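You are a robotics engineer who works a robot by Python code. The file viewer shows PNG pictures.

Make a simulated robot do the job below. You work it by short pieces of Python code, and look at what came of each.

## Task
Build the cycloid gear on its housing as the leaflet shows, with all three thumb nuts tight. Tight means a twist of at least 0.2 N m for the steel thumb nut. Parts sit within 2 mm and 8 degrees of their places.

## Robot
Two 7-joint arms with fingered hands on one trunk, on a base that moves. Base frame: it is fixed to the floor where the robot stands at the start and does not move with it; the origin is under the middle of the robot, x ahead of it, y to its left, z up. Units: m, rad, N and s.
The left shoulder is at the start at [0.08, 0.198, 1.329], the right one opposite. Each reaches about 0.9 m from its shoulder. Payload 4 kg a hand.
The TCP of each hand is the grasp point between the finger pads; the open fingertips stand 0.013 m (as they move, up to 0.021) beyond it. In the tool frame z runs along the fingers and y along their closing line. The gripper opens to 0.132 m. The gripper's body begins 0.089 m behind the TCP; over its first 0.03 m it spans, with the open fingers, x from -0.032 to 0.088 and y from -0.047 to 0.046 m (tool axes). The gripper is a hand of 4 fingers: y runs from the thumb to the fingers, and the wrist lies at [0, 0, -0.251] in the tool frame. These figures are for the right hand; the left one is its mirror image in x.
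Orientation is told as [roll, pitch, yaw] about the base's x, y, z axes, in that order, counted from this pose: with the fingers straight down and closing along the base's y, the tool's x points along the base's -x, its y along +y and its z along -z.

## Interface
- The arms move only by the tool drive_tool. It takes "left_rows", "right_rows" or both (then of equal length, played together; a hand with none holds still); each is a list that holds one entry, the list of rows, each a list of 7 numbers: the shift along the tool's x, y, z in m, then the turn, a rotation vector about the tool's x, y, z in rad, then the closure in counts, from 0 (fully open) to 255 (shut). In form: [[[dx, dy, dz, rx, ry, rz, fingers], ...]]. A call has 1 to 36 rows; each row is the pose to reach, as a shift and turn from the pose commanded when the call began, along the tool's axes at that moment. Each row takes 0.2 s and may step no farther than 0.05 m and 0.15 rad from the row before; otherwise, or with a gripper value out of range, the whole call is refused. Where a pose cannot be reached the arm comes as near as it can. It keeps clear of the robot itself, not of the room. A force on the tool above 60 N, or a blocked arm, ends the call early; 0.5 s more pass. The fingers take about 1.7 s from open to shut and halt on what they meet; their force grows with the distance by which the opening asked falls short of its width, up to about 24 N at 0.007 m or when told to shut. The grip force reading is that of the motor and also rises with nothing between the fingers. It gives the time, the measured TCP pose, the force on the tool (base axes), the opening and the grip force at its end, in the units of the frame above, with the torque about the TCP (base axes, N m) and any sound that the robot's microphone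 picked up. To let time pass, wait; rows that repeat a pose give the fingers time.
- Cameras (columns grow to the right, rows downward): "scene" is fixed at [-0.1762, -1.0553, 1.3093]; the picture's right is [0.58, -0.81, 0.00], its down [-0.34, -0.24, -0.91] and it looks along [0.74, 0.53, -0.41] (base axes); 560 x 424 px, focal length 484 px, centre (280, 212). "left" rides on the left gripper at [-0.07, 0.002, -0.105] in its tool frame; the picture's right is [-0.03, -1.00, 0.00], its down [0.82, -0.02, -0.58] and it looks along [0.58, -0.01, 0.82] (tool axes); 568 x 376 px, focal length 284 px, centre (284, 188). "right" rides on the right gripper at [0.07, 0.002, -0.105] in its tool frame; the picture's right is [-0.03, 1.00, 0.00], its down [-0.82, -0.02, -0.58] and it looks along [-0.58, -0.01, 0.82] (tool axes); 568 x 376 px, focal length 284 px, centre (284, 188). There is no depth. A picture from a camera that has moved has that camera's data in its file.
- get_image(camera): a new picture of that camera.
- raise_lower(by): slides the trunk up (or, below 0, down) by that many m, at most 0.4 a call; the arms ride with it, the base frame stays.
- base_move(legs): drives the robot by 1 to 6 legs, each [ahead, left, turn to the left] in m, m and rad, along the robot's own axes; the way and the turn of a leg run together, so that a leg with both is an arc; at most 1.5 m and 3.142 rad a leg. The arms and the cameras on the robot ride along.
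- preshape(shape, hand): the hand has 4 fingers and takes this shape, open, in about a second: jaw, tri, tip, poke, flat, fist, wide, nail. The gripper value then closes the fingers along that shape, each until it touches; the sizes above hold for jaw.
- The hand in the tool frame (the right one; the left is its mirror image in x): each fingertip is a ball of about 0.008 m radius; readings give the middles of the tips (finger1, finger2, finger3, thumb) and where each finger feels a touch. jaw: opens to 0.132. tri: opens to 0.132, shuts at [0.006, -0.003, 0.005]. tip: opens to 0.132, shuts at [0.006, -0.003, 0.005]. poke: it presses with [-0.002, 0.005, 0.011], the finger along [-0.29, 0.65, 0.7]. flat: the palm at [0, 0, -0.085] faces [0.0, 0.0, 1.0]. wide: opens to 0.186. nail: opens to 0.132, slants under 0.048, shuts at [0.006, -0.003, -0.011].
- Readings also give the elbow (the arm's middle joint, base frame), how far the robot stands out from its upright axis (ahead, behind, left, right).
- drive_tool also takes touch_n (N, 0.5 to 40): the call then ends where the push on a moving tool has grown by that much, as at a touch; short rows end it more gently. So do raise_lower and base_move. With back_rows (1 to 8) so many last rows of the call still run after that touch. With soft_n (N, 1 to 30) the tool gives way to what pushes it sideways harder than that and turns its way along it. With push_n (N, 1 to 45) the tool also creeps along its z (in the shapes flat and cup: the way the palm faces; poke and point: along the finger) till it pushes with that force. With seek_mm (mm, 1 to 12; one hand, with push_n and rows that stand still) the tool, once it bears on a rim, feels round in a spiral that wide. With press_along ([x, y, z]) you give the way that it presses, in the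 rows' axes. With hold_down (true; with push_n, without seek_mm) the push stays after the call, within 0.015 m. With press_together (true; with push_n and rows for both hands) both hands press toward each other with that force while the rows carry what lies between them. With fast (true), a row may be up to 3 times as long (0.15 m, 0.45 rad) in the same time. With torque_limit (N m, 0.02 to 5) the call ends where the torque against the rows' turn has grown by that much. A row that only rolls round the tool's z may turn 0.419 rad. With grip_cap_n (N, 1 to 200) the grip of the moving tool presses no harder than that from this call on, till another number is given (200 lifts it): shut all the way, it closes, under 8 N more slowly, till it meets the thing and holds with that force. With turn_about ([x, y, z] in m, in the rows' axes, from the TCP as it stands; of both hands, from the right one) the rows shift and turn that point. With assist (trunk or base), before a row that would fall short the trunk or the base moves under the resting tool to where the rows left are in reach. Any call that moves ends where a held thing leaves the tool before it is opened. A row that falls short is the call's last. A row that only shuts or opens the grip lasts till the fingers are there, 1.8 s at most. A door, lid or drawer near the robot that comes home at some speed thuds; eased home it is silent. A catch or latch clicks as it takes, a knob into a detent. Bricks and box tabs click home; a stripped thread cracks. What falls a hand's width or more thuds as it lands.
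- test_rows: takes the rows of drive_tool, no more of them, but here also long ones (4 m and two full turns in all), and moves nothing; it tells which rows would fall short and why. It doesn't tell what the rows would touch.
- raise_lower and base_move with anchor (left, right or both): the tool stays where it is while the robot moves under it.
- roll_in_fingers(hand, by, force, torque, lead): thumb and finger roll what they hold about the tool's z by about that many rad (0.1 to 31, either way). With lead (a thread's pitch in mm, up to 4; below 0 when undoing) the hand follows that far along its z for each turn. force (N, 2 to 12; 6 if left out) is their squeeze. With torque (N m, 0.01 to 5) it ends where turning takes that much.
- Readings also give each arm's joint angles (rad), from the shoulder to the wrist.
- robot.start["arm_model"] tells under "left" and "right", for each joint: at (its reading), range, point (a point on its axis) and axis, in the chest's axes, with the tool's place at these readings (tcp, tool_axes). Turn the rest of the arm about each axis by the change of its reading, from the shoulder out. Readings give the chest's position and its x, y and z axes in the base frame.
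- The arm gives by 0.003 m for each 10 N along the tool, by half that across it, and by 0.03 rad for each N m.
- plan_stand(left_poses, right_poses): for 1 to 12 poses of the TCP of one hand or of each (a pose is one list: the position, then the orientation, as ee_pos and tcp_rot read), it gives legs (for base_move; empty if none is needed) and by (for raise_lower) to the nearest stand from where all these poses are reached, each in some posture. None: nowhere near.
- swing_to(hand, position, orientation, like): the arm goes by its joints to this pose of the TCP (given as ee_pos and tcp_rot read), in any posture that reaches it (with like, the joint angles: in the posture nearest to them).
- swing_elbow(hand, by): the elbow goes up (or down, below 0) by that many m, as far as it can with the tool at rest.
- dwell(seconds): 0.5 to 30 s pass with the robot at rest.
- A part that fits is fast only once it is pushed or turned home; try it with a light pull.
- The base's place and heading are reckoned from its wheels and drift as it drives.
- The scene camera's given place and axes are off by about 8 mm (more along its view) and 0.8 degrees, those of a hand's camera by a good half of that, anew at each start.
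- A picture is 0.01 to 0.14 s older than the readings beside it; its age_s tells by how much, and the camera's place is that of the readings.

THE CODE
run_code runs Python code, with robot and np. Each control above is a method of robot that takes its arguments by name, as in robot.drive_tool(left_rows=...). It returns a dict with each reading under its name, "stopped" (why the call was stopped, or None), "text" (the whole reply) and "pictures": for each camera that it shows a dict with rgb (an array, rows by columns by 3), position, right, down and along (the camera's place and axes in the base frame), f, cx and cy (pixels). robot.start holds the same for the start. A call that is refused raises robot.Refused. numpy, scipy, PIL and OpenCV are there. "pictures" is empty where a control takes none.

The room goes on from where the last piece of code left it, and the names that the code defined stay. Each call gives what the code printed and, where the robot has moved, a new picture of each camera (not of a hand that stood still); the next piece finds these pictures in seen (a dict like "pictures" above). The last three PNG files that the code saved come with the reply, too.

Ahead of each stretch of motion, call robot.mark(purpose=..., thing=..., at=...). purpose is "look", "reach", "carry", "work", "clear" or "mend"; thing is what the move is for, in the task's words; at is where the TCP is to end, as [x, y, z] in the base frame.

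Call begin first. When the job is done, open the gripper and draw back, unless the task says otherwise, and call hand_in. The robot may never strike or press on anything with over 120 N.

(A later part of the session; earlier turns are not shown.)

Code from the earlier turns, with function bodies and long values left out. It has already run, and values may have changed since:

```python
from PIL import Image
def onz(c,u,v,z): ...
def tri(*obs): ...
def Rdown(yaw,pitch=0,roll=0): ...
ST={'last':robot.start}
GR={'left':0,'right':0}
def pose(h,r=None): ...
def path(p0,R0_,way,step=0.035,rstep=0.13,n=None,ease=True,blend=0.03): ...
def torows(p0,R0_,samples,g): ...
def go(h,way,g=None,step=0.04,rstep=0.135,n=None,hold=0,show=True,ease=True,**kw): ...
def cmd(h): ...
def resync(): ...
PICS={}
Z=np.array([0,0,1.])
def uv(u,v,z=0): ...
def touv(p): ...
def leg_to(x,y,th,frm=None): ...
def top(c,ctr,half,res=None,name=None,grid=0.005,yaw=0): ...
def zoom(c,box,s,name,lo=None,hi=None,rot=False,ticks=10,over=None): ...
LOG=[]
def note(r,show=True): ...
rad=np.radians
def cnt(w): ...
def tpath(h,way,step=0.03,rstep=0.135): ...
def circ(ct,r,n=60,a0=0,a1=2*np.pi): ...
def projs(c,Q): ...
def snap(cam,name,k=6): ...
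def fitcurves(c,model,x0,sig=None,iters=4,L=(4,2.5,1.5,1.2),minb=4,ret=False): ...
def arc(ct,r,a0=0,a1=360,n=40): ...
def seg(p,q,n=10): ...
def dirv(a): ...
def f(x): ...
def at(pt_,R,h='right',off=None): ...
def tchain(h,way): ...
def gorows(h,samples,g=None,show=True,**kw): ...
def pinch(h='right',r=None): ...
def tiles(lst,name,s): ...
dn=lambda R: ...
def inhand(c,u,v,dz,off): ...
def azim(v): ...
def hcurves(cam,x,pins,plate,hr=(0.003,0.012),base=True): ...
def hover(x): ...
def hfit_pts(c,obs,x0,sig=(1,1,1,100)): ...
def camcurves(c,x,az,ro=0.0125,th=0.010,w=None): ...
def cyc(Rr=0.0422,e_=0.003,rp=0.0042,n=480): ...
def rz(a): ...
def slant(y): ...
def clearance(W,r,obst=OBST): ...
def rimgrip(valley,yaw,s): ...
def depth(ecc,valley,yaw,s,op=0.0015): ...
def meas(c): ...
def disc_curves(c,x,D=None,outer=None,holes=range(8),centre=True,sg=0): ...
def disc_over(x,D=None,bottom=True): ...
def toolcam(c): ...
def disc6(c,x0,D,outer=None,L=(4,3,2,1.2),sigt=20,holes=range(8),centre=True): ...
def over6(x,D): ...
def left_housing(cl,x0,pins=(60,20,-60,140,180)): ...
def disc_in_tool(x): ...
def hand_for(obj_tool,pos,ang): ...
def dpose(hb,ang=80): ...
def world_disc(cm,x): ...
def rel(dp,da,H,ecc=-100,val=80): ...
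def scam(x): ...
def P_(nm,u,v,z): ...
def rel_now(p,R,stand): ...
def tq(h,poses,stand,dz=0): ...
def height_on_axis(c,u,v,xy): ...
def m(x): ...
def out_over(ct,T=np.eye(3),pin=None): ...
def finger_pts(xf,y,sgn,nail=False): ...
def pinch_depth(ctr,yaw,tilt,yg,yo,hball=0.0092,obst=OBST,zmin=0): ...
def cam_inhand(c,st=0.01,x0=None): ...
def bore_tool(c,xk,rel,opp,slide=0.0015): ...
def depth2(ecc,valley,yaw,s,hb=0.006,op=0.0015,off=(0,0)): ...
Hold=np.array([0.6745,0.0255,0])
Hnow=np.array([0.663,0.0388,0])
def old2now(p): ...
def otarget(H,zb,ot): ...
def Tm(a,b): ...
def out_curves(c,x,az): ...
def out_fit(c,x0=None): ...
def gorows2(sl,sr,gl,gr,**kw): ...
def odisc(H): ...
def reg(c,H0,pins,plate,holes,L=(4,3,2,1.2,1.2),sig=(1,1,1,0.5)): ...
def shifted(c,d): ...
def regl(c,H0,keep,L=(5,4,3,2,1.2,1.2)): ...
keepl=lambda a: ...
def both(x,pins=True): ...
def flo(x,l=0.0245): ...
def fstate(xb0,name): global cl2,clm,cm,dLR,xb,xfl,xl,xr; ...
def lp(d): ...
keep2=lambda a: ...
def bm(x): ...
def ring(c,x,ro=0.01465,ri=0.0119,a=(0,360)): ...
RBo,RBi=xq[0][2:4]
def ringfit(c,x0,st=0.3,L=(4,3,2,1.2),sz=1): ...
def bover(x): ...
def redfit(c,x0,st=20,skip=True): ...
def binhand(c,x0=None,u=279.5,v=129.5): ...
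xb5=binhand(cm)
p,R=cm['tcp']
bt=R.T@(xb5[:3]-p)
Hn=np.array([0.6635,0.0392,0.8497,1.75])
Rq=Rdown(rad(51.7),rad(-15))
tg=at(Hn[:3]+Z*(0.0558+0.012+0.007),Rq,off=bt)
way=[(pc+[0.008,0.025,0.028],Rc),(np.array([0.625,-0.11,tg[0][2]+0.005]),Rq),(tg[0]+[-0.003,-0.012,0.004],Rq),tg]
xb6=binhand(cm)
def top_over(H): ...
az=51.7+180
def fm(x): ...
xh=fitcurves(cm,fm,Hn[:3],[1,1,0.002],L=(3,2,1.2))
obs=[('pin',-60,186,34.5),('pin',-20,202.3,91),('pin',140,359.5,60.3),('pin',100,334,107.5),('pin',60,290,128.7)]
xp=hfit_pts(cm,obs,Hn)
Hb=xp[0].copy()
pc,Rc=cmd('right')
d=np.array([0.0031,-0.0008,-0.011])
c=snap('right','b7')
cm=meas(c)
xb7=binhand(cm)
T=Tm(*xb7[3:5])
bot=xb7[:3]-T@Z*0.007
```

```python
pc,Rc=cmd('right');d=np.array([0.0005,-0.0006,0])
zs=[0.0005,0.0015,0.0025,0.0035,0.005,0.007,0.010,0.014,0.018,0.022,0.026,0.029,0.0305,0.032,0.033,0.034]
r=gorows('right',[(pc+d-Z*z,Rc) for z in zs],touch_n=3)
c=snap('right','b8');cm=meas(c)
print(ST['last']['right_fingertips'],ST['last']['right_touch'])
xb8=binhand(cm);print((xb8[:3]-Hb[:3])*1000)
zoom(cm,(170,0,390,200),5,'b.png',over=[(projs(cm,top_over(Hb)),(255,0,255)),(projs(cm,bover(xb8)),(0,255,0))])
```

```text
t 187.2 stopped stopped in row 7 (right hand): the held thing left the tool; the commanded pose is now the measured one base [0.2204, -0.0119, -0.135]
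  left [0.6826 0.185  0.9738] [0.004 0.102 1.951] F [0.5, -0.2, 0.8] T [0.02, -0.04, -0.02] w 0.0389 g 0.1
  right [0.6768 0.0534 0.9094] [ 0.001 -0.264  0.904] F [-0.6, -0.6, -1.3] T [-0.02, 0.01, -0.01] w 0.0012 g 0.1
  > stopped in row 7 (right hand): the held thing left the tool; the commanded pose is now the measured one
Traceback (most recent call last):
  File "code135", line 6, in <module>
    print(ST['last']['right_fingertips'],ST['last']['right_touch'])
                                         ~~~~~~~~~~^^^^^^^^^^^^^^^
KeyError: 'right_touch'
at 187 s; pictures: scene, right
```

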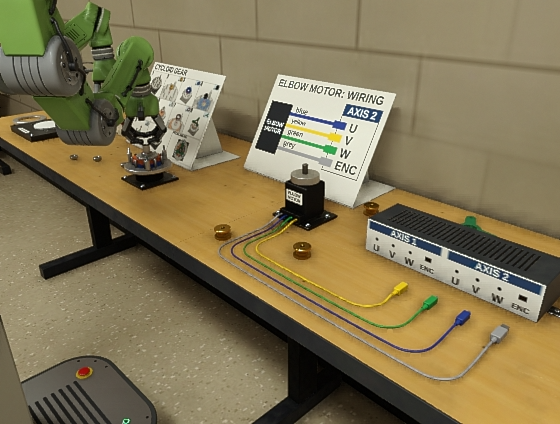

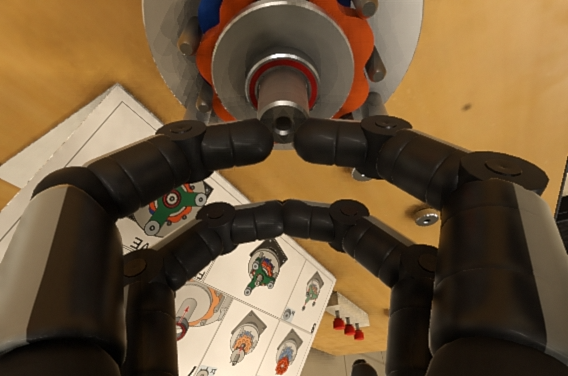

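```python
print(r['text'][-600:])
obs_=None
def redfit2(c,x0,a):
    def m(x):
        T=Tm(x[3],x[4]);out=[]
        for rr,s in ((RBo,1),(RBi,-1)):
            Q,Tn=arc(np.zeros(3),rr,a[0],a[1],40);out.append((c,np.array(x[:3])+Q@T.T,Tn@T.T,s*np.array([1,-0.6,-0.6])))
        return out
    return fitcurves(c,m,x0,[1,1,1,1,1],L=(4,2.5,1.5,1.2),iters=4,minb=4)
xs_=redfit2(cm,np.r_[Hb[:3]+Z*0.0327,0,0],(az-115,az+115));print(xs_,(xs_[0][:3]-Hb[:3])*1000)
zoom(cm,(190,0,380,150),5.5,'b.png',over=[(projs(cm,top_over(Hb)),(255,0,255)),(projs(cm,bover(np.r_[Hb[:3]+Z*0.0327,0,0])),(0,255,0))])
zoom(cm,(190,0,380,150),5.5,'a.png')
```

```text
[-0.0175, -0.0051, -0.0105], [0.0179, -0.0099, -0.0111]]
right_joint angles: [-0.681, 0.105, 0.419, 1.487, 2.461, 2.196, 0.469]
right_elbow: [0.3877, -0.1497, 1.0522]
right joints allow a turn about the tool's z of: [2.443, -3.491]
trunk travel left (down, up): [-0.76, 0.08]
robot x, y, heading: [0.2204, -0.0119, -0.135]
stands out: [0.505, 0.275, 0.356, 0.292]
chest position: [0.2221, -0.0126, 1.3504]
chest axes: [[0.9911, -0.1334, -0.0016], [0.1334, 0.9911, -0.0009], [0.0017, 0.0007, 1.0]]
stopped in row 7 (right hand): the held thing left the tool; the commanded pose is now the measured one
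(array([ 0.6636,  0.0391,  0.8826,  0.1749, -0.0084]), 0.4471315539666997, 80) [-0.0341  0.2365 32.8072]
at 187 s; pictures: b.png, a.png
```

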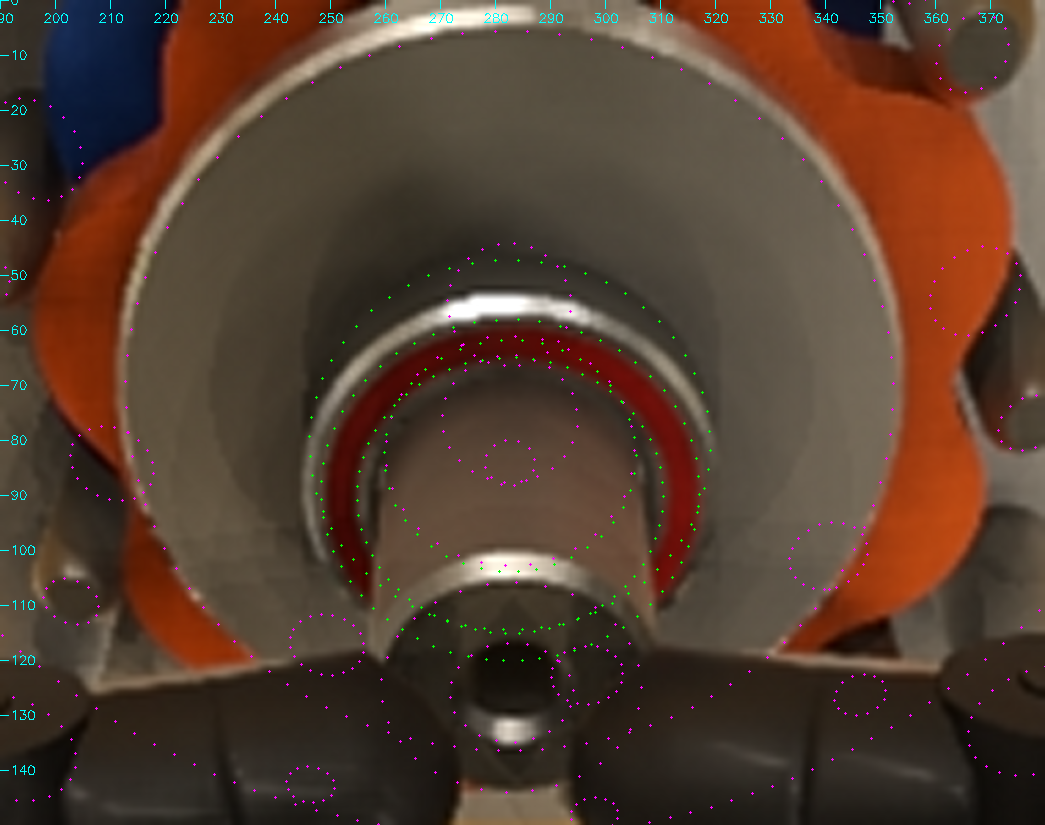

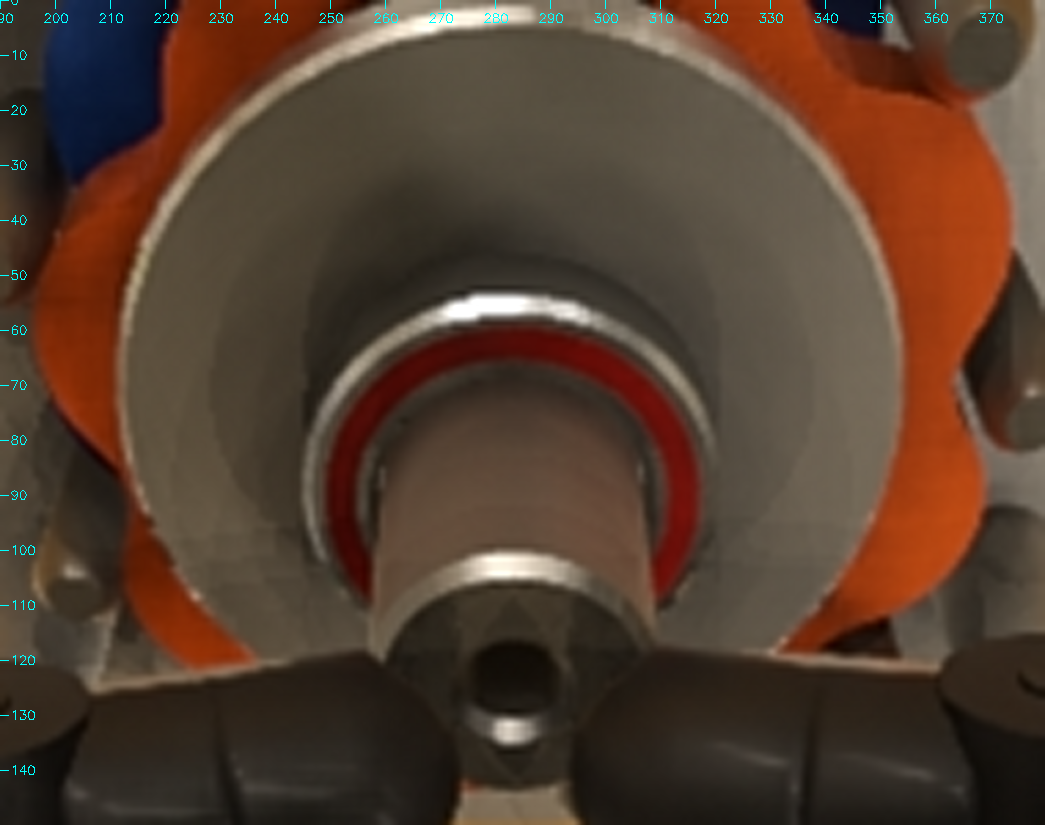

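```python
print([k for k in LOG[-1].keys()])
for i in list(range(25,37))+[len(LOG)-1]:
    r_=LOG[i];print(i,r_['time'],'L',np.round(touv(np.array(r_['left_ee_pos'])),3),np.round(np.degrees(r_['left_tcp_rot'])),'R',np.round(touv(np.array(r_['right_ee_pos'])),3),np.round(np.degrees(r_['right_tcp_rot'])),r_['robot x, y, heading'],np.round(touv(np.r_[r_['robot x, y, heading'][:2],0]),3),r_['stands out'])
print(list(PICS.keys()))
```

```text
['stopped', 'text', 'time', 'left_ee_pos', 'left_tcp_rot', 'left_force', 'left_ft_torque', 'left_width', 'left_grip_force', 'left_shape', 'left_fingertips', 'left_joint angles', 'left_elbow', 'right_ee_pos', 'right_tcp_rot', 'right_force', 'right_ft_torque', 'right_width', 'right_grip_force', 'right_shape', 'right_fingertips', 'right_joint angles', 'right_elbow', "right joints allow a turn about the tool's z of", 'trunk travel left (down, up)', 'robot x, y, heading', 'stands out', 'chest position', 'chest axes', 'stopped in row 7 (right hand)']
25 82.9 L [0.626 0.27  0.922] [-0. 10. 96.] R [0.658 0.139 0.923] [-2.  2. 80.] [0.2247, -0.0092, -0.157] [0.223 0.03  0.   ] [0.51, 0.275, 0.343, 0.292]
26 86.3 L [0.685 0.144 0.985] [  0.  12. 170.] R [ 0.654 -0.139  0.98 ] [ -0. -10.   0.] [0.2247, -0.0092, -0.157] [0.223 0.03  0.   ] [0.496, 0.275, 0.281, 0.275]
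27 91.9 L [ 0.897 -0.475  0.986] [  0.  12. 170.] R [ 0.866 -0.76   0.98 ] [ -0. -10.   0.] [0.324, -0.6557, -0.158] [ 0.433 -0.589  0.   ] [0.497, 0.275, 0.281, 0.275]
28 94.1 L [ 1.043 -0.457  0.881] [  0.  12. 170.] R [ 0.865 -0.76   0.979] [ -0. -10.   0.] [0.3238, -0.6557, -0.158] [ 0.433 -0.589  0.   ] [0.644, 0.275, 0.275, 0.275]
29 97.1 L [ 1.043 -0.455  0.851] [  0.  12. 170.] R [ 0.865 -0.76   0.979] [ -0. -10.   0.] [0.3238, -0.6557, -0.158] [ 0.433 -0.589  0.   ] [0.644, 0.275, 0.275, 0.275]
30 101.3 L [ 0.859 -0.324  0.999] [  0.  12. 115.] R [ 1.023 -0.561  0.825] [ -0. -15. -65.] [0.3238, -0.6557, -0.158] [ 0.433 -0.589  0.   ] [0.662, 0.275, 0.359, 0.289]
31 104.0 L [ 0.859 -0.324  0.999] [  0.  12. 115.] R [ 1.026 -0.561  0.802] [ -0. -15. -65.] [0.3238, -0.6557, -0.158] [ 0.433 -0.589  0.   ] [0.665, 0.275, 0.359, 0.289]
32 105.9 L [ 0.858 -0.324  0.999] [  0.  12. 115.] R [ 1.024 -0.561  0.803] [ -0. -15. -65.] [0.3238, -0.6557, -0.158] [ 0.433 -0.589  0.   ] [0.654, 0.275, 0.359, 0.289]
33 107.6 L [ 0.859 -0.324  0.999] [  0.  12. 115.] R [ 1.025 -0.561  0.842] [ -0. -15. -65.] [0.3238, -0.6557, -0.158] [ 0.433 -0.589  0.   ] [0.653, 0.275, 0.359, 0.289]
34 110.3 L [ 0.858 -0.325  0.999] [  0.  12. 115.] R [ 0.873 -0.674  0.954] [ -0. -15. -15.] [0.3238, -0.6557, -0.158] [ 0.433 -0.589  0.   ] [0.483, 0.275, 0.358, 0.285]
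35 114.9 L [0.639 0.298 0.998] [  0.  12. 117.] R [ 0.661 -0.051  0.954] [ -0. -15. -14.] [0.2205, -0.0115, -0.135] [0.219 0.027 0.   ] [0.483, 0.275, 0.36, 0.281]
36 117.2 L [0.64  0.298 1.   ] [  0.  12. 116.] R [0.664 0.154 0.908] [  0. -15. -13.] [0.2204, -0.0119, -0.135] [0.219 0.027 0.   ] [0.483, 0.275, 0.359, 0.292]
67 187.2 L [0.64  0.301 0.974] [  0.   6. 112.] R [0.657 0.17  0.909] [  0. -15.  52.] [0.2204, -0.0119, -0.135] [0.219 0.027 0.   ] [0.505, 0.275, 0.356, 0.292]
['leaf1', 'leaf2', 'r1', 's1', 'h1', 'c1', 'h2', 's2', 'R0', 'L0', 'c2', 's3', 'c3', 'c4', 'c5', 'c6', 'c7', 'c8', 'c9', 'c10', 'c11', 'l11', 'c12', 'l12', 'c13', 'l13', 'c14', 'l14', 's4', 'b1', 'b2', 'b3', 'b4', 'l15', 'b5', 'b6', 'l16', 'b7', 'l17', 'b8', 'l18', 's5', 'o1', 'g1', 'o2', 'o3', 'k1', 'o4', 'k2', 'k3', 'k4', 'o5', 'k5', 'k6', 'k7', 'k8', 'k9', 'o6', 'o7', 'o8', 'o9', 'o10', 'o11', 'o12', 'f0', 'f1r', 'f1l', 'f2r', 'f2l', 'f3l', 'f3r', 's9', 'f4l', 'f4r', 'n0']
at 187 s; pictures: none, as the robot has not moved
```

```python
g1=PICS['g1'];Image.fromarray(g1['rgb']).resize((1136,752),Image.BICUBIC).save('a.png')
cv=np.array([0.8884,-0.806,0.807])
top(meas(g1),cv,0.085,name='b.png',grid=0.01)
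print(g1['position'])
stB=(0.3238,-0.6557,-0.158)
for arm in (-105.4,134.3):
    yaw=arm+180;yaw=(yaw+180)%360-180
    Rg=Rdown(rad(yaw));pg=cv+0.046*dirv(arm)
    way=[(np.array([0.64,-0.13,0.97]),Rdown(rad(yaw*0.8)))]+[rel_now(np.r_[pg[:2],z],Rg,stB) for z in (0.93,0.812)]
    print(arm,np.round(touv(pg),3),tchain('right',way))
```

```text
[ 0.6317 -0.8972  1.0691]
-105.4 [ 1.011 -0.685  0.807] every row is in reach
134.3 [ 0.978 -0.612  0.807] every row is in reach
at 187 s; pictures: scene, a.png, b.png
```

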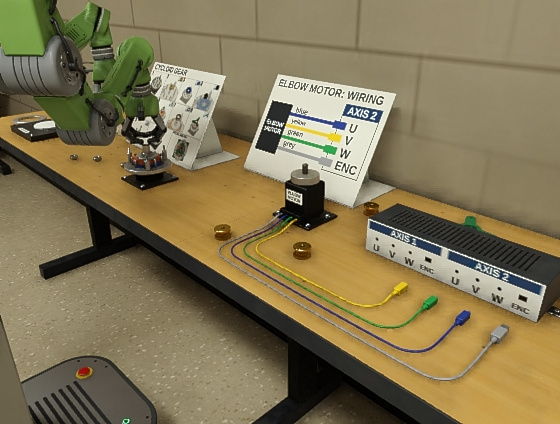

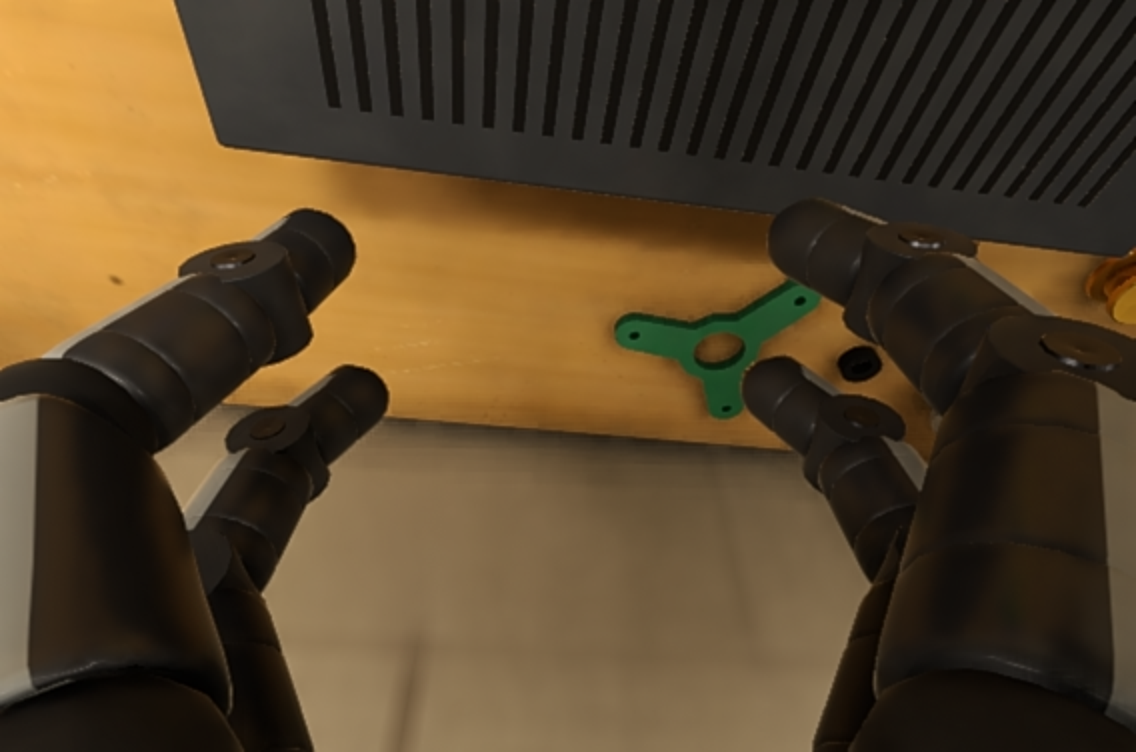

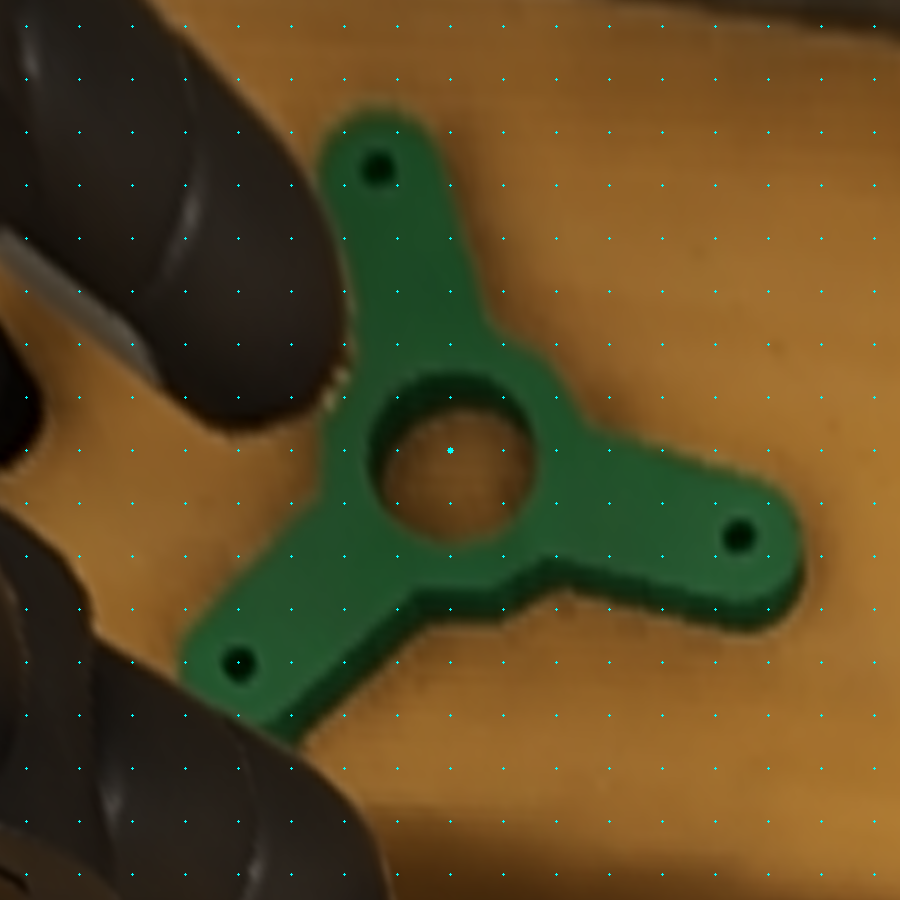

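```python
pc,Rc=cmd('right')
Rg=Rdown(rad(75.5))
wr=[(pc+[0,-0.005,0.03],Rc),(uv(0.67,-0.07,0.978),Rg)]
wl=[(uv(0.615,0.30,0.992),Rdown(rad(112),rad(4)))]
smr=path(*cmd('right'),wr,0.04,0.135);sml=path(*cmd('left'),wl,0.03,0.1,len(smr))
t=robot.test_rows(left_rows=[torows(*cmd('left'),sml,GR['left'])],right_rows=[torows(*cmd('right'),smr,cnt(0.03))])['text'].split('\n')[0];print(t,len(smr))
if 'every row' in t:
    robot.mark(purpose='clear',thing='bearing',at=list(wr[-1][0]))
    r=gorows2(sml,smr,GR['left'],cnt(0.03))
    b0=ST['last']['robot x, y, heading'];th=b0[2]
    p1=uv(0.272,-0.592);p2=uv(0.43,-0.592)
    l1=leg_to(p1[0],p1[1],-0.15,b0);l2=leg_to(p2[0],p2[1],-0.15,(p1[0],p1[1],-0.15));print(l1,l2)
```

```text
every row is in reach 8
t 189.4 stopped None base [0.2204, -0.0119, -0.135]
  left [0.6604 0.188  0.9918] [0.007 0.064 1.955] F [1.0, -0.2, -0.1] T [0.02, 0.0, -0.02] w 0.0389 g 0.0
  right [ 0.6483 -0.185   0.9782] [0.002 0.    1.315] F [0.0, -0.1, -0.2] T [0.0, 0.01, -0.01] w 0.0294 g 0.0
[0.032764004519732874, -0.620053067048685, -0.014999999999999986] [0.157950627571561, -0.00394958855452455, 0.0]
at 189 s; pictures: scene, right, left
```

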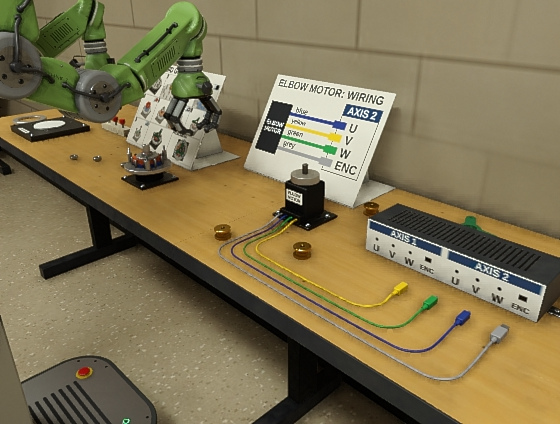

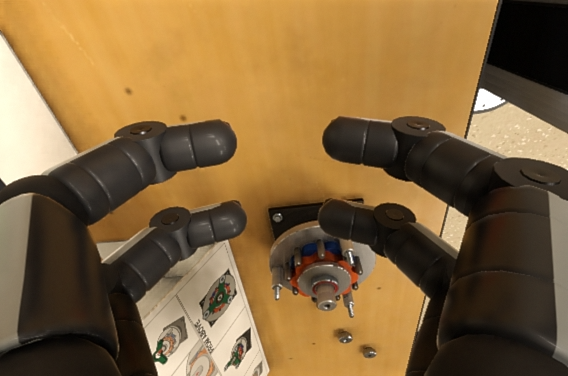

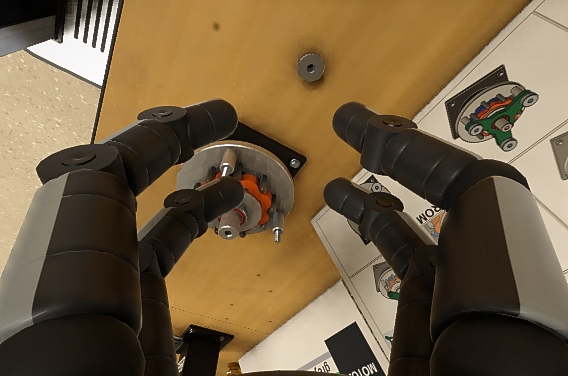

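```python
def now2old(p): return Hold+rz(-1.7)@(np.array(p)-Hnow)
bo=now2old(np.r_[b0[:2],0]);frm=(bo[0],bo[1],b0[2]-rad(1.7));print(frm)
p1=uv(0.275,-0.595);p2=uv(0.43,-0.595)
l1=leg_to(p1[0],p1[1],-0.157,frm);l2=leg_to(p2[0],p2[1],-0.157,(p1[0],p1[1],-0.157));print(l1,l2)
pg=old2now(cv+0.046*dirv(-105.4))
robot.mark(purpose='reach',thing='green cover',at=[pg[0],pg[1],0.8135])
r=note(robot.base_move(legs=[l1,l2]));resync()
c=snap('right','v1');cm=meas(c)
print(ST['last']['robot x, y, heading'])
```

```text
(np.float64(0.23059072733604546), np.float64(-0.012047405275982758), np.float64(-0.1646705972839036))
[0.03700079159347547, -0.6238725235172237, 0.007670597283903596] [0.1549748906779626, -0.0027898493424407017, 0.0]
t 194.8 stopped None base [0.3344, -0.6382, -0.107]
  left [ 0.7683 -0.4265  0.9919] [0.002 0.065 1.98 ] F [-0.8, -1.2, -0.1] T [-0.01, 0.0, 0.02] w 0.0389 g 0.0
  right [ 0.7655 -0.8005  0.9787] [0.    0.003 1.338] F [0.0, -0.5, 0.7] T [0.04, -0.01, 0.02] w 0.0294 g 0.1
[0.3344, -0.6382, -0.107]
at 195 s; pictures: scene, right, left
```

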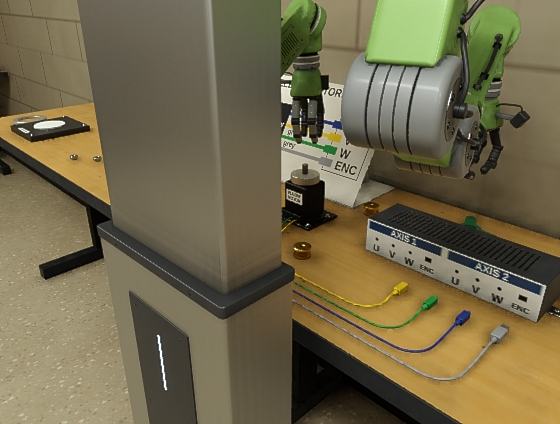

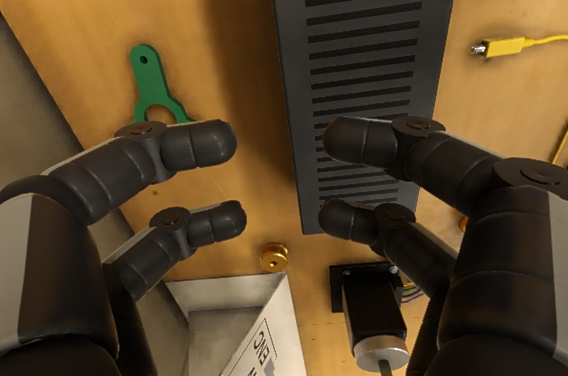

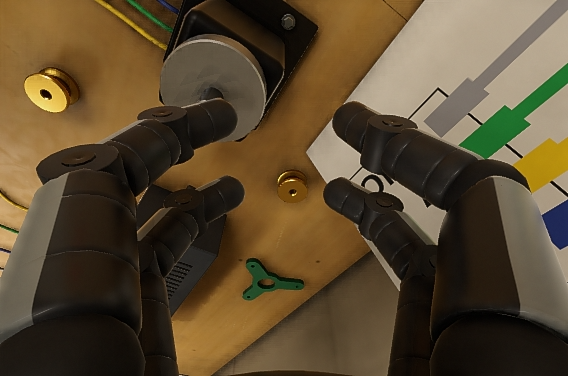

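```python
r=note(robot.preshape(shape='jaw',hand='right'),False);GR['right']=0
c=snap('right','v2');cm=meas(c);cl=snap('left','v2l');clm=meas(cl)
zoom(cm,(90,30,230,170),7,'a.png');zoom(clm,(230,245,320,310),11,'b.png')
```

```text
at 196 s; pictures: scene, right, a.png, b.png
```

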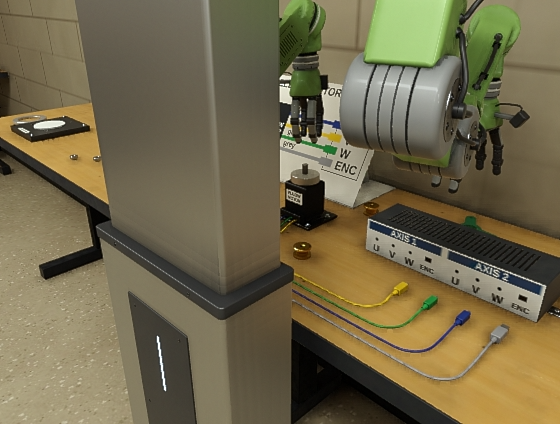

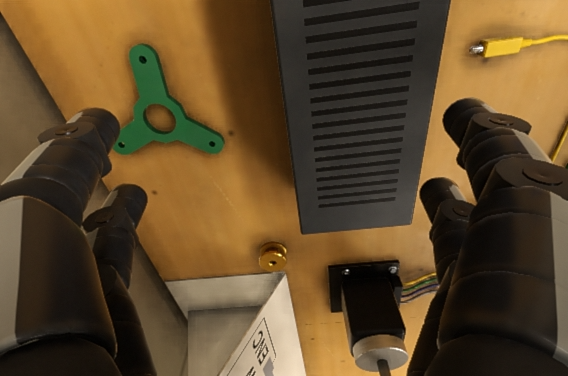

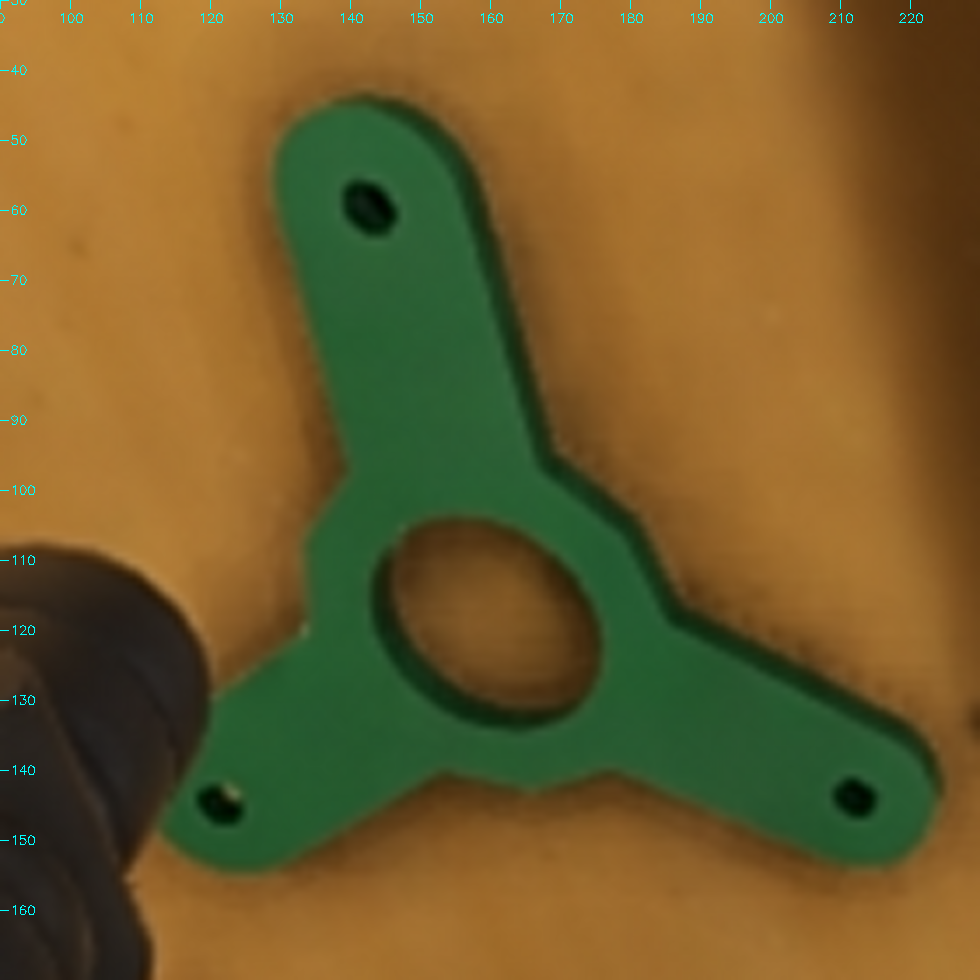

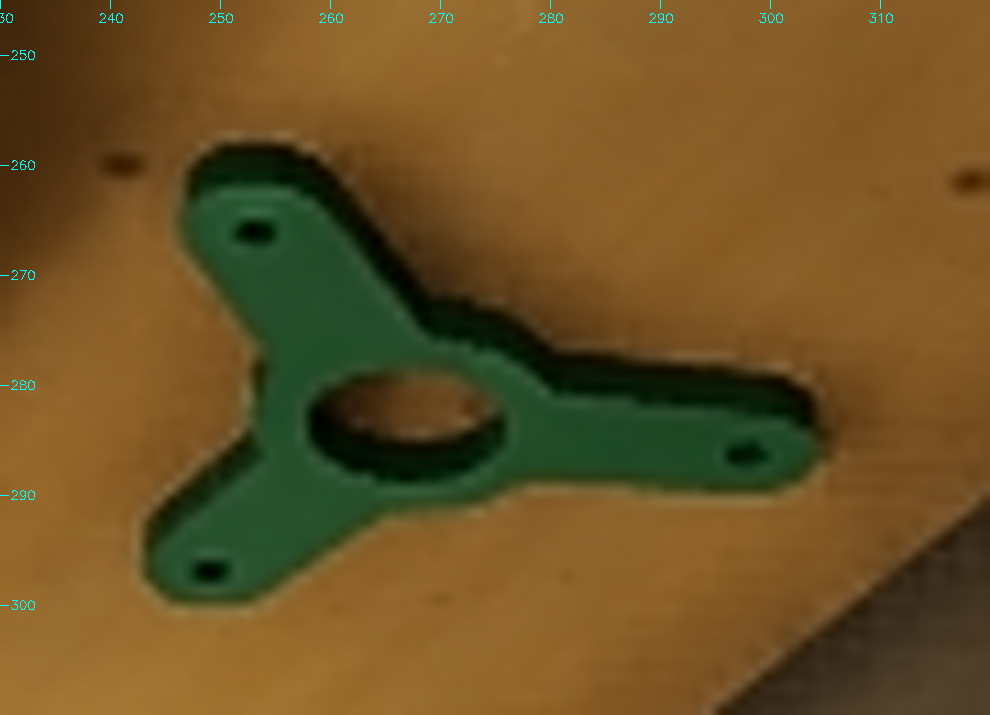

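```python
hr_=[(142.8,59.8),(121.5,145),(212.2,144)];hl_=[(249.2,297),(297.8,286.3),(253.2,266.1)]
P=[]
for a,b in zip(hr_,hl_):
    print(tri((cm,*a),(clm,*b)));P.append(onz(cm,*a,0.807))
P=np.array(P);cv=P.mean(0);print(cv,[ (round(np.linalg.norm(p-cv)*1000,1),round(azim(p-cv),1)) for p in P])
armA=np.mean([(azim(p-cv)+a+180)%360-180 for p,a in zip(P,(0,-120,120))]);print(armA)
top(cm,cv,0.075,name='a.png',grid=0.005,yaw=rad(armA))
# wall and drive box in the present frame
print('wall',[np.round(onz(cm,u,v,0.80),3) for u,v in ((5,28),(160,272))],'box',[np.round(onz(cm,u,v,0.871),3) for u,v in ((277,5),(306,232))])
```

```text
(array([ 0.8848, -0.8415,  0.8073]), [0.0003911715303751114, 0.000391171530374845])
(array([ 0.952 , -0.7717,  0.8069]), [0.0004501345670709383, 0.0004501345670711452])
(array([ 0.8576, -0.7484,  0.8071]), [0.0004243020693269649, 0.00042430206932702935])
[ 0.8977 -0.7873  0.807 ] [(np.float64(55.8), np.float64(-103.6)), (np.float64(55.9), np.float64(16.1)), (np.float64(56.1), np.float64(136.3))]
-103.76401172662248
wall [array([ 0.99 , -0.894,  0.8  ]), array([ 1.022, -0.565,  0.8  ])] box [array([ 0.755, -0.853,  0.871]), array([ 0.778, -0.659,  0.871])]
at 196 s; pictures: a.png
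```

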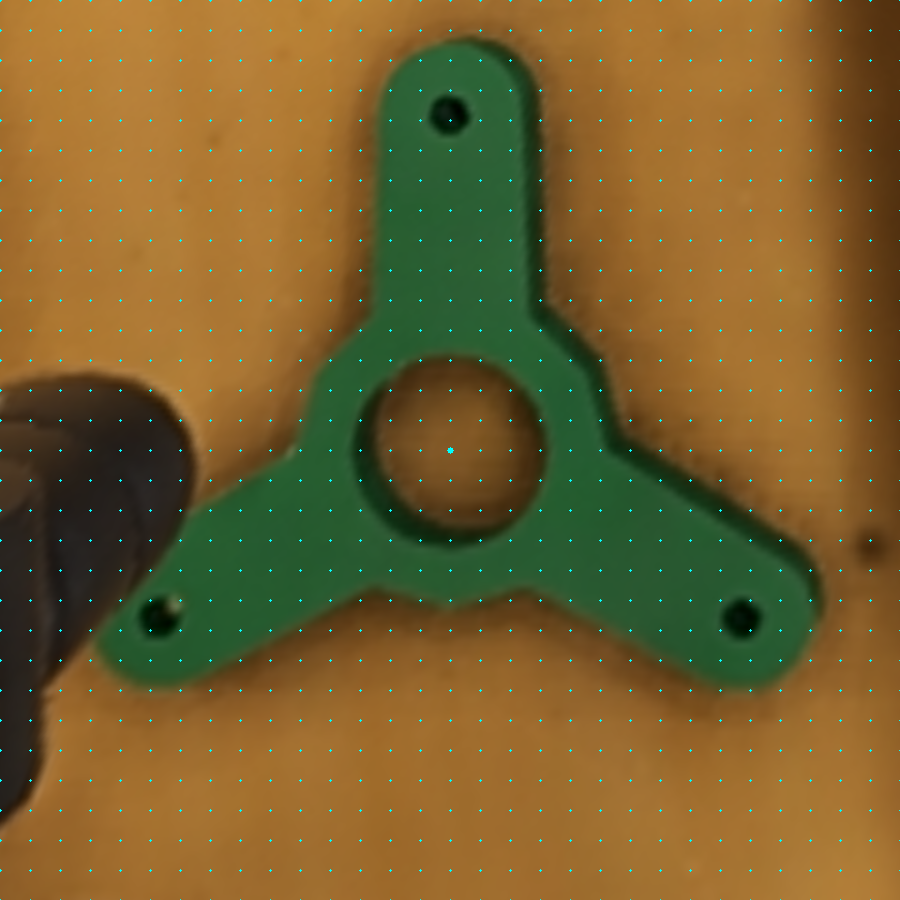

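```python
Rg=Rdown(rad(armA+180));pg=cv+0.0265*dirv(armA)
way=[(np.array([0.865,-0.810,0.925]),Rg),(np.r_[pg[:2],0.875],Rg),(np.r_[pg[:2],0.842],Rg)]
print(tpath('right',way),tchain('right',way+[(np.r_[pg[:2],0.81],Rg)]))
robot.mark(purpose='reach',thing='green cover',at=[pg[0],pg[1],0.8135])
r=go('right',way,g=cnt(0.062),step=0.033)
c=snap('right','v3');cm=meas(c)
CV=dict(Rh=0.0562,rh=0.0032,rc=0.0161,th=0.007)
def cov_outline():
    L=[]
    for k in range(3):
        M=rz(120*k)
        a=np.vstack([np.linspace([0.013,-0.0225,0],[0.0225,-0.013,0],6),np.linspace([0.0225,-0.013,0],[0.0562,-0.012,0],16),arc(np.array([0.0562,0,0]),0.012,-90,90,16)[0],np.linspace([0.0562,0.012,0],[0.0225,0.013,0],16),np.linspace([0.0225,0.013,0],[0.013,0.0225,0],6)])
        L+=[a@M.T,circ(M@np.array([CV['Rh'],0,0]),CV['rh'],14)]
    return np.vstack(L+[circ([0,0,0],CV['rc'],50)])
def cov_over(x): return np.array(x[:3])+cov_outline()@(Tm(x[4],x[5])@rz(x[3])).T
xc0=np.r_[cv,armA,0,0]
zoom(cm,(150,30,410,260),4,'a.png',over=[(projs(cm,cov_over(xc0)),(255,0,255))])
```

```text
(8, 'every row is in reach') every row is in reach
t 197.9 stopped None base [0.3342, -0.6382, -0.105]
  left [ 0.7673 -0.4267  0.9924] [0.002 0.065 1.98 ] F [0.3, 0.1, 0.0] T [0.0, -0.02, 0.0] w 0.0389 g 0.1
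  right [ 0.8922 -0.8129  0.8403] [0.003 0.    1.33 ] F [0.0, -0.6, 0.1] T [0.02, -0.02, 0.01] w 0.0617 g 0.1
at 198 s; pictures: scene, right, a.png
```

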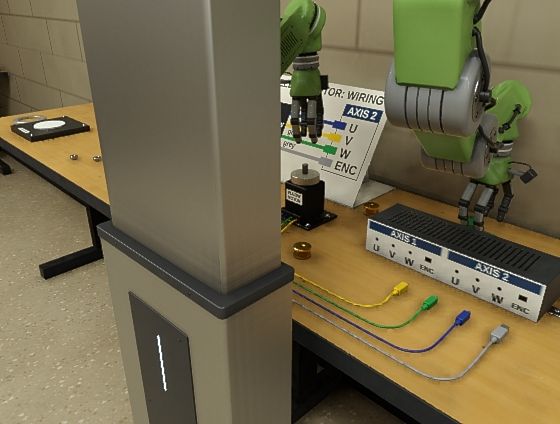

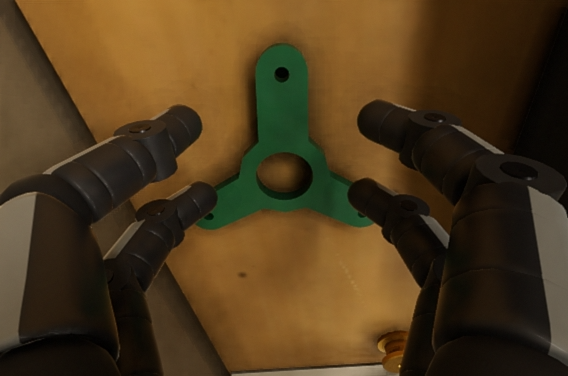

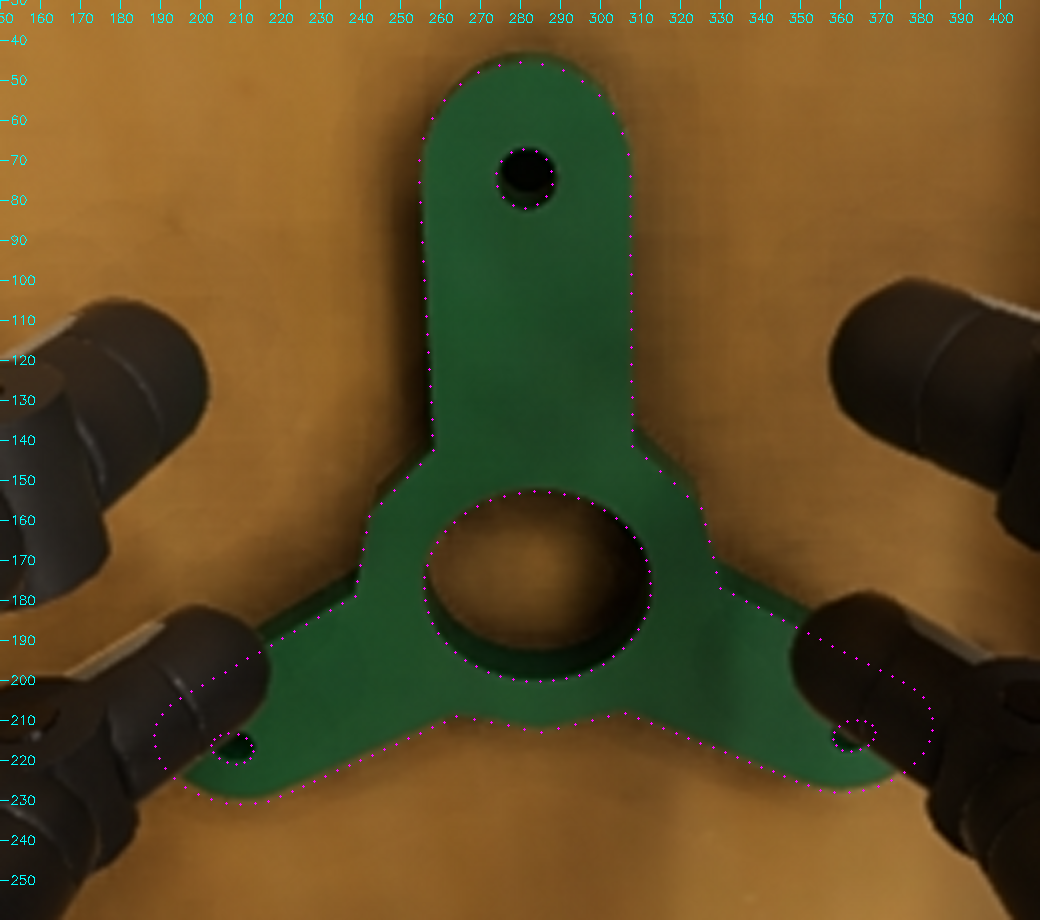

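```python
pc,Rc=cmd('right');pm=pose('right')[0];dz=pc[2]-pm[2]
zs=[0.833,0.825,0.820]+[0.8175-0.001*k for k in range(10)]
r=gorows('right',[(np.r_[pc[:2]+[-0.0004,0],z+dz],Rc) for z in zs],touch_n=3)
c=snap('right','v4');cm=meas(c)
WG=np.array([-0.7,1.0,-0.3])
def cov_curves(c,x,keep=None):
    M=Tm(x[4],x[5])@rz(x[3]);ct=np.array(x[:3]);out=[]
    cs=[arc(np.zeros(3),CV['rc'],0,360,40)]+[arc(rz(120*k)@np.array([CV['Rh'],0,0]),CV['rh'],0,360,16) for k in range(3)]
    cs+=[seg(np.array([0.025,s*0.0129,0]),np.array([0.056,s*0.012,0]),14) for s in (1,-1)]
    for k,s in ((1,1),(2,-1)):
        Q,T=seg(np.array([0.025,s*0.0129,0]),np.array([0.056,s*0.012,0]),14);cs.append((Q@rz(120*k).T,T@rz(120*k).T))
    for i,(Q,T) in enumerate(cs):
        k=np.ones(len(Q),bool) if keep is None else keep[i]
        if k.sum()>1: out.append((c,ct+Q[k]@M.T,T[k]@M.T,0))
    return out
def covfit(c,x0,hide=None,st=20,L=(4,3,2,1.2)):
    keep=None
    if hide is not None: keep=[~hide(projs(c,m[1])) for m in cov_curves(c,x0)]
    return fitcurves(c,lambda x:cov_curves(c,x,keep),x0,[1,1,1,50,st,st],L=L,iters=len(L),minb=2)
xc=covfit(cm,xc0,st=0.3);print(xc,(xc[0][:3]-pose('right')[0])*1000)
print(toolcam(c)['position'],ST['last']['right_fingertips'])
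zoom(cm,(150,30,410,290),4,'a.png',over=[(projs(cm,cov_over(xc[0])),(255,0,255))])
```

```text
t 201.0 stopped stopped in row 12 (right hand): the force on the tool changed by as much as was asked; the commanded pose now lies on the row's line, as far along as the tool got base [0.3342, -0.6382, -0.105]
  left [ 0.7673 -0.4261  0.9911] [0.002 0.065 1.98 ] F [-0.3, 0.4, 0.8] T [-0.04, 0.02, 0.03] w 0.0389 g 0.1
  right [ 0.8924 -0.8122  0.8151] [ 0.001 -0.002  1.33 ] F [-0.6, 0.3, 0.7] T [0.01, -0.02, 0.02] w 0.0618 g 0.0
  > stopped in row 12 (right hand): the force on the tool changed by as much as was asked; the commanded pose now lies on the row's line, as far along as the tool got
(array([   0.8984,   -0.7856,    0.8082, -104.0285,   -0.299 ,    0.09  ]), 0.19714328890385713, 144) [ 6.0078 26.5614 -6.89  ]
[-0.0626  0.0031  0.102 ] [[0.0188, 0.039, 0.005], [-0.0181, 0.0387, 0.005], [-0.0183, -0.0394, 0.005], [0.0173, -0.0397, 0.0067]]
at 201 s; pictures: scene, right, a.png
```

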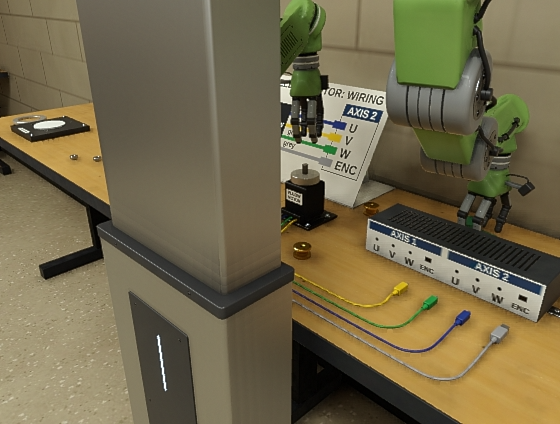

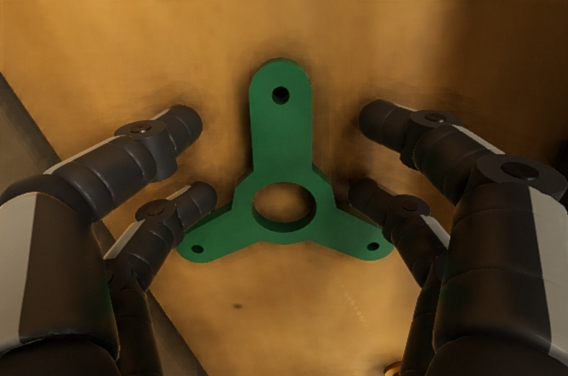

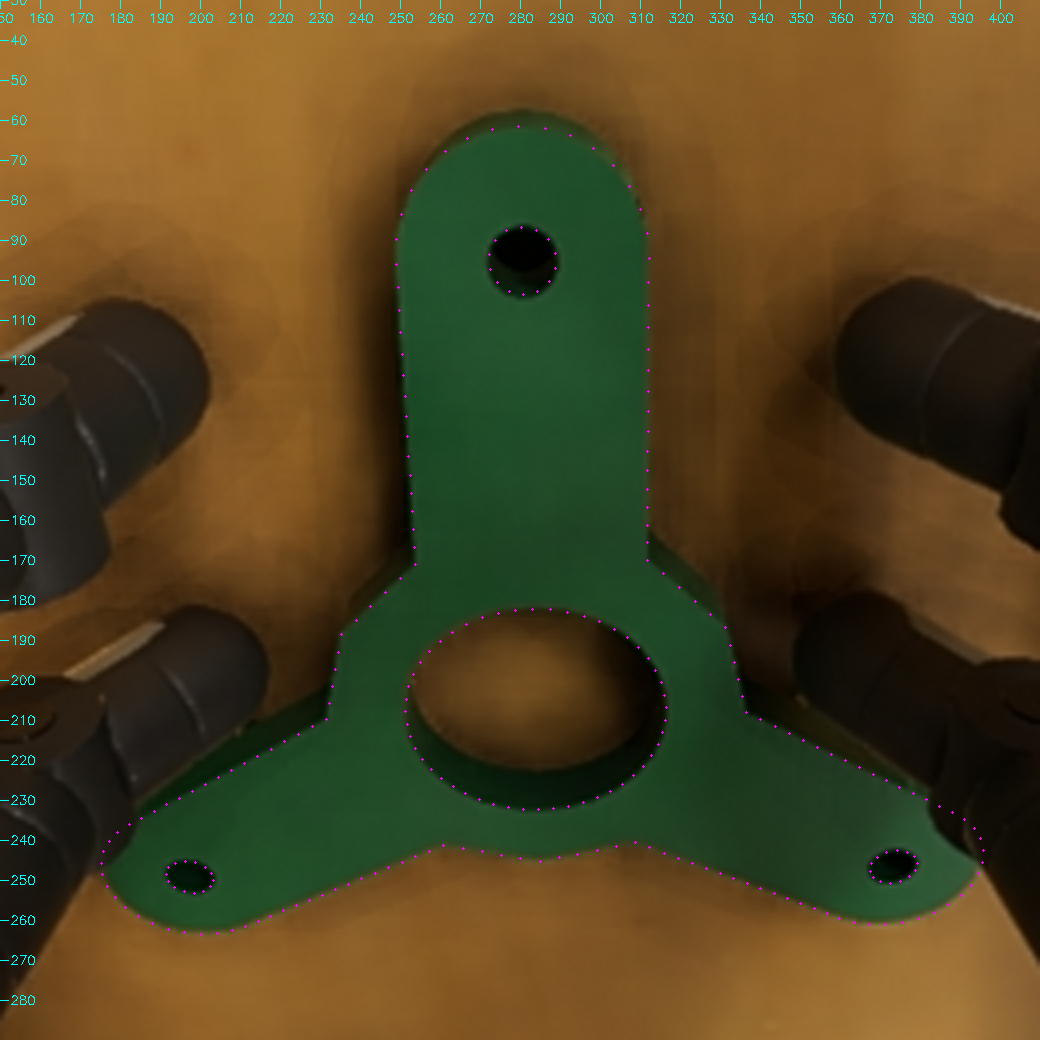

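```python
pc,Rc=cmd('right')
r=gorows('right',[(pc-Z*0.001,Rc)]*3,g=[cnt(0.062),cnt(0.012),cnt(0.012)],grip_cap_n=8)
print(ST['last']['right_fingertips'],ST['last'].get('right_touch'))
c=snap('right','v5');tc=toolcam(c)
xt=covfit(tc,[0.0272,0,-0.0065,180,0,0],L=(6,4,3,2,1.2));print(xt)
zoom(tc,(150,30,410,290),4,'a.png',over=[(projs(tc,cov_over(xt[0])),(255,0,255))])
```

```text
t 202.6 stopped None base [0.3342, -0.6382, -0.107]
  left [ 0.767  -0.4263  0.9912] [0.002 0.065 1.98 ] F [-0.5, -0.7, 0.0] T [0.02, -0.01, 0.02] w 0.0389 g 0.0
  right [ 0.8922 -0.812   0.8153] [ 0.001 -0.002  1.332] F [0.5, -0.8, 1.6] T [-0.02, 0.01, 0.05] w 0.027 g 7.8
[[0.0185, 0.0189, 0.0045], [-0.0179, 0.0289, 0.0049], [-0.0183, -0.0296, 0.005], [0.018, -0.0151, 0.0045]] [[0.018, 0.0139, 0.0064], [-0.0203, 0.0236, 0.0064], [-0.02, -0.0244, 0.0068], [0.0182, -0.0111, 0.0076]]
(array([  0.0273,   0.0004,  -0.0071, 178.8279,  -0.0466,   0.5844]), 0.22708372587734438, 138)
at 203 s; pictures: scene, right, a.png
```

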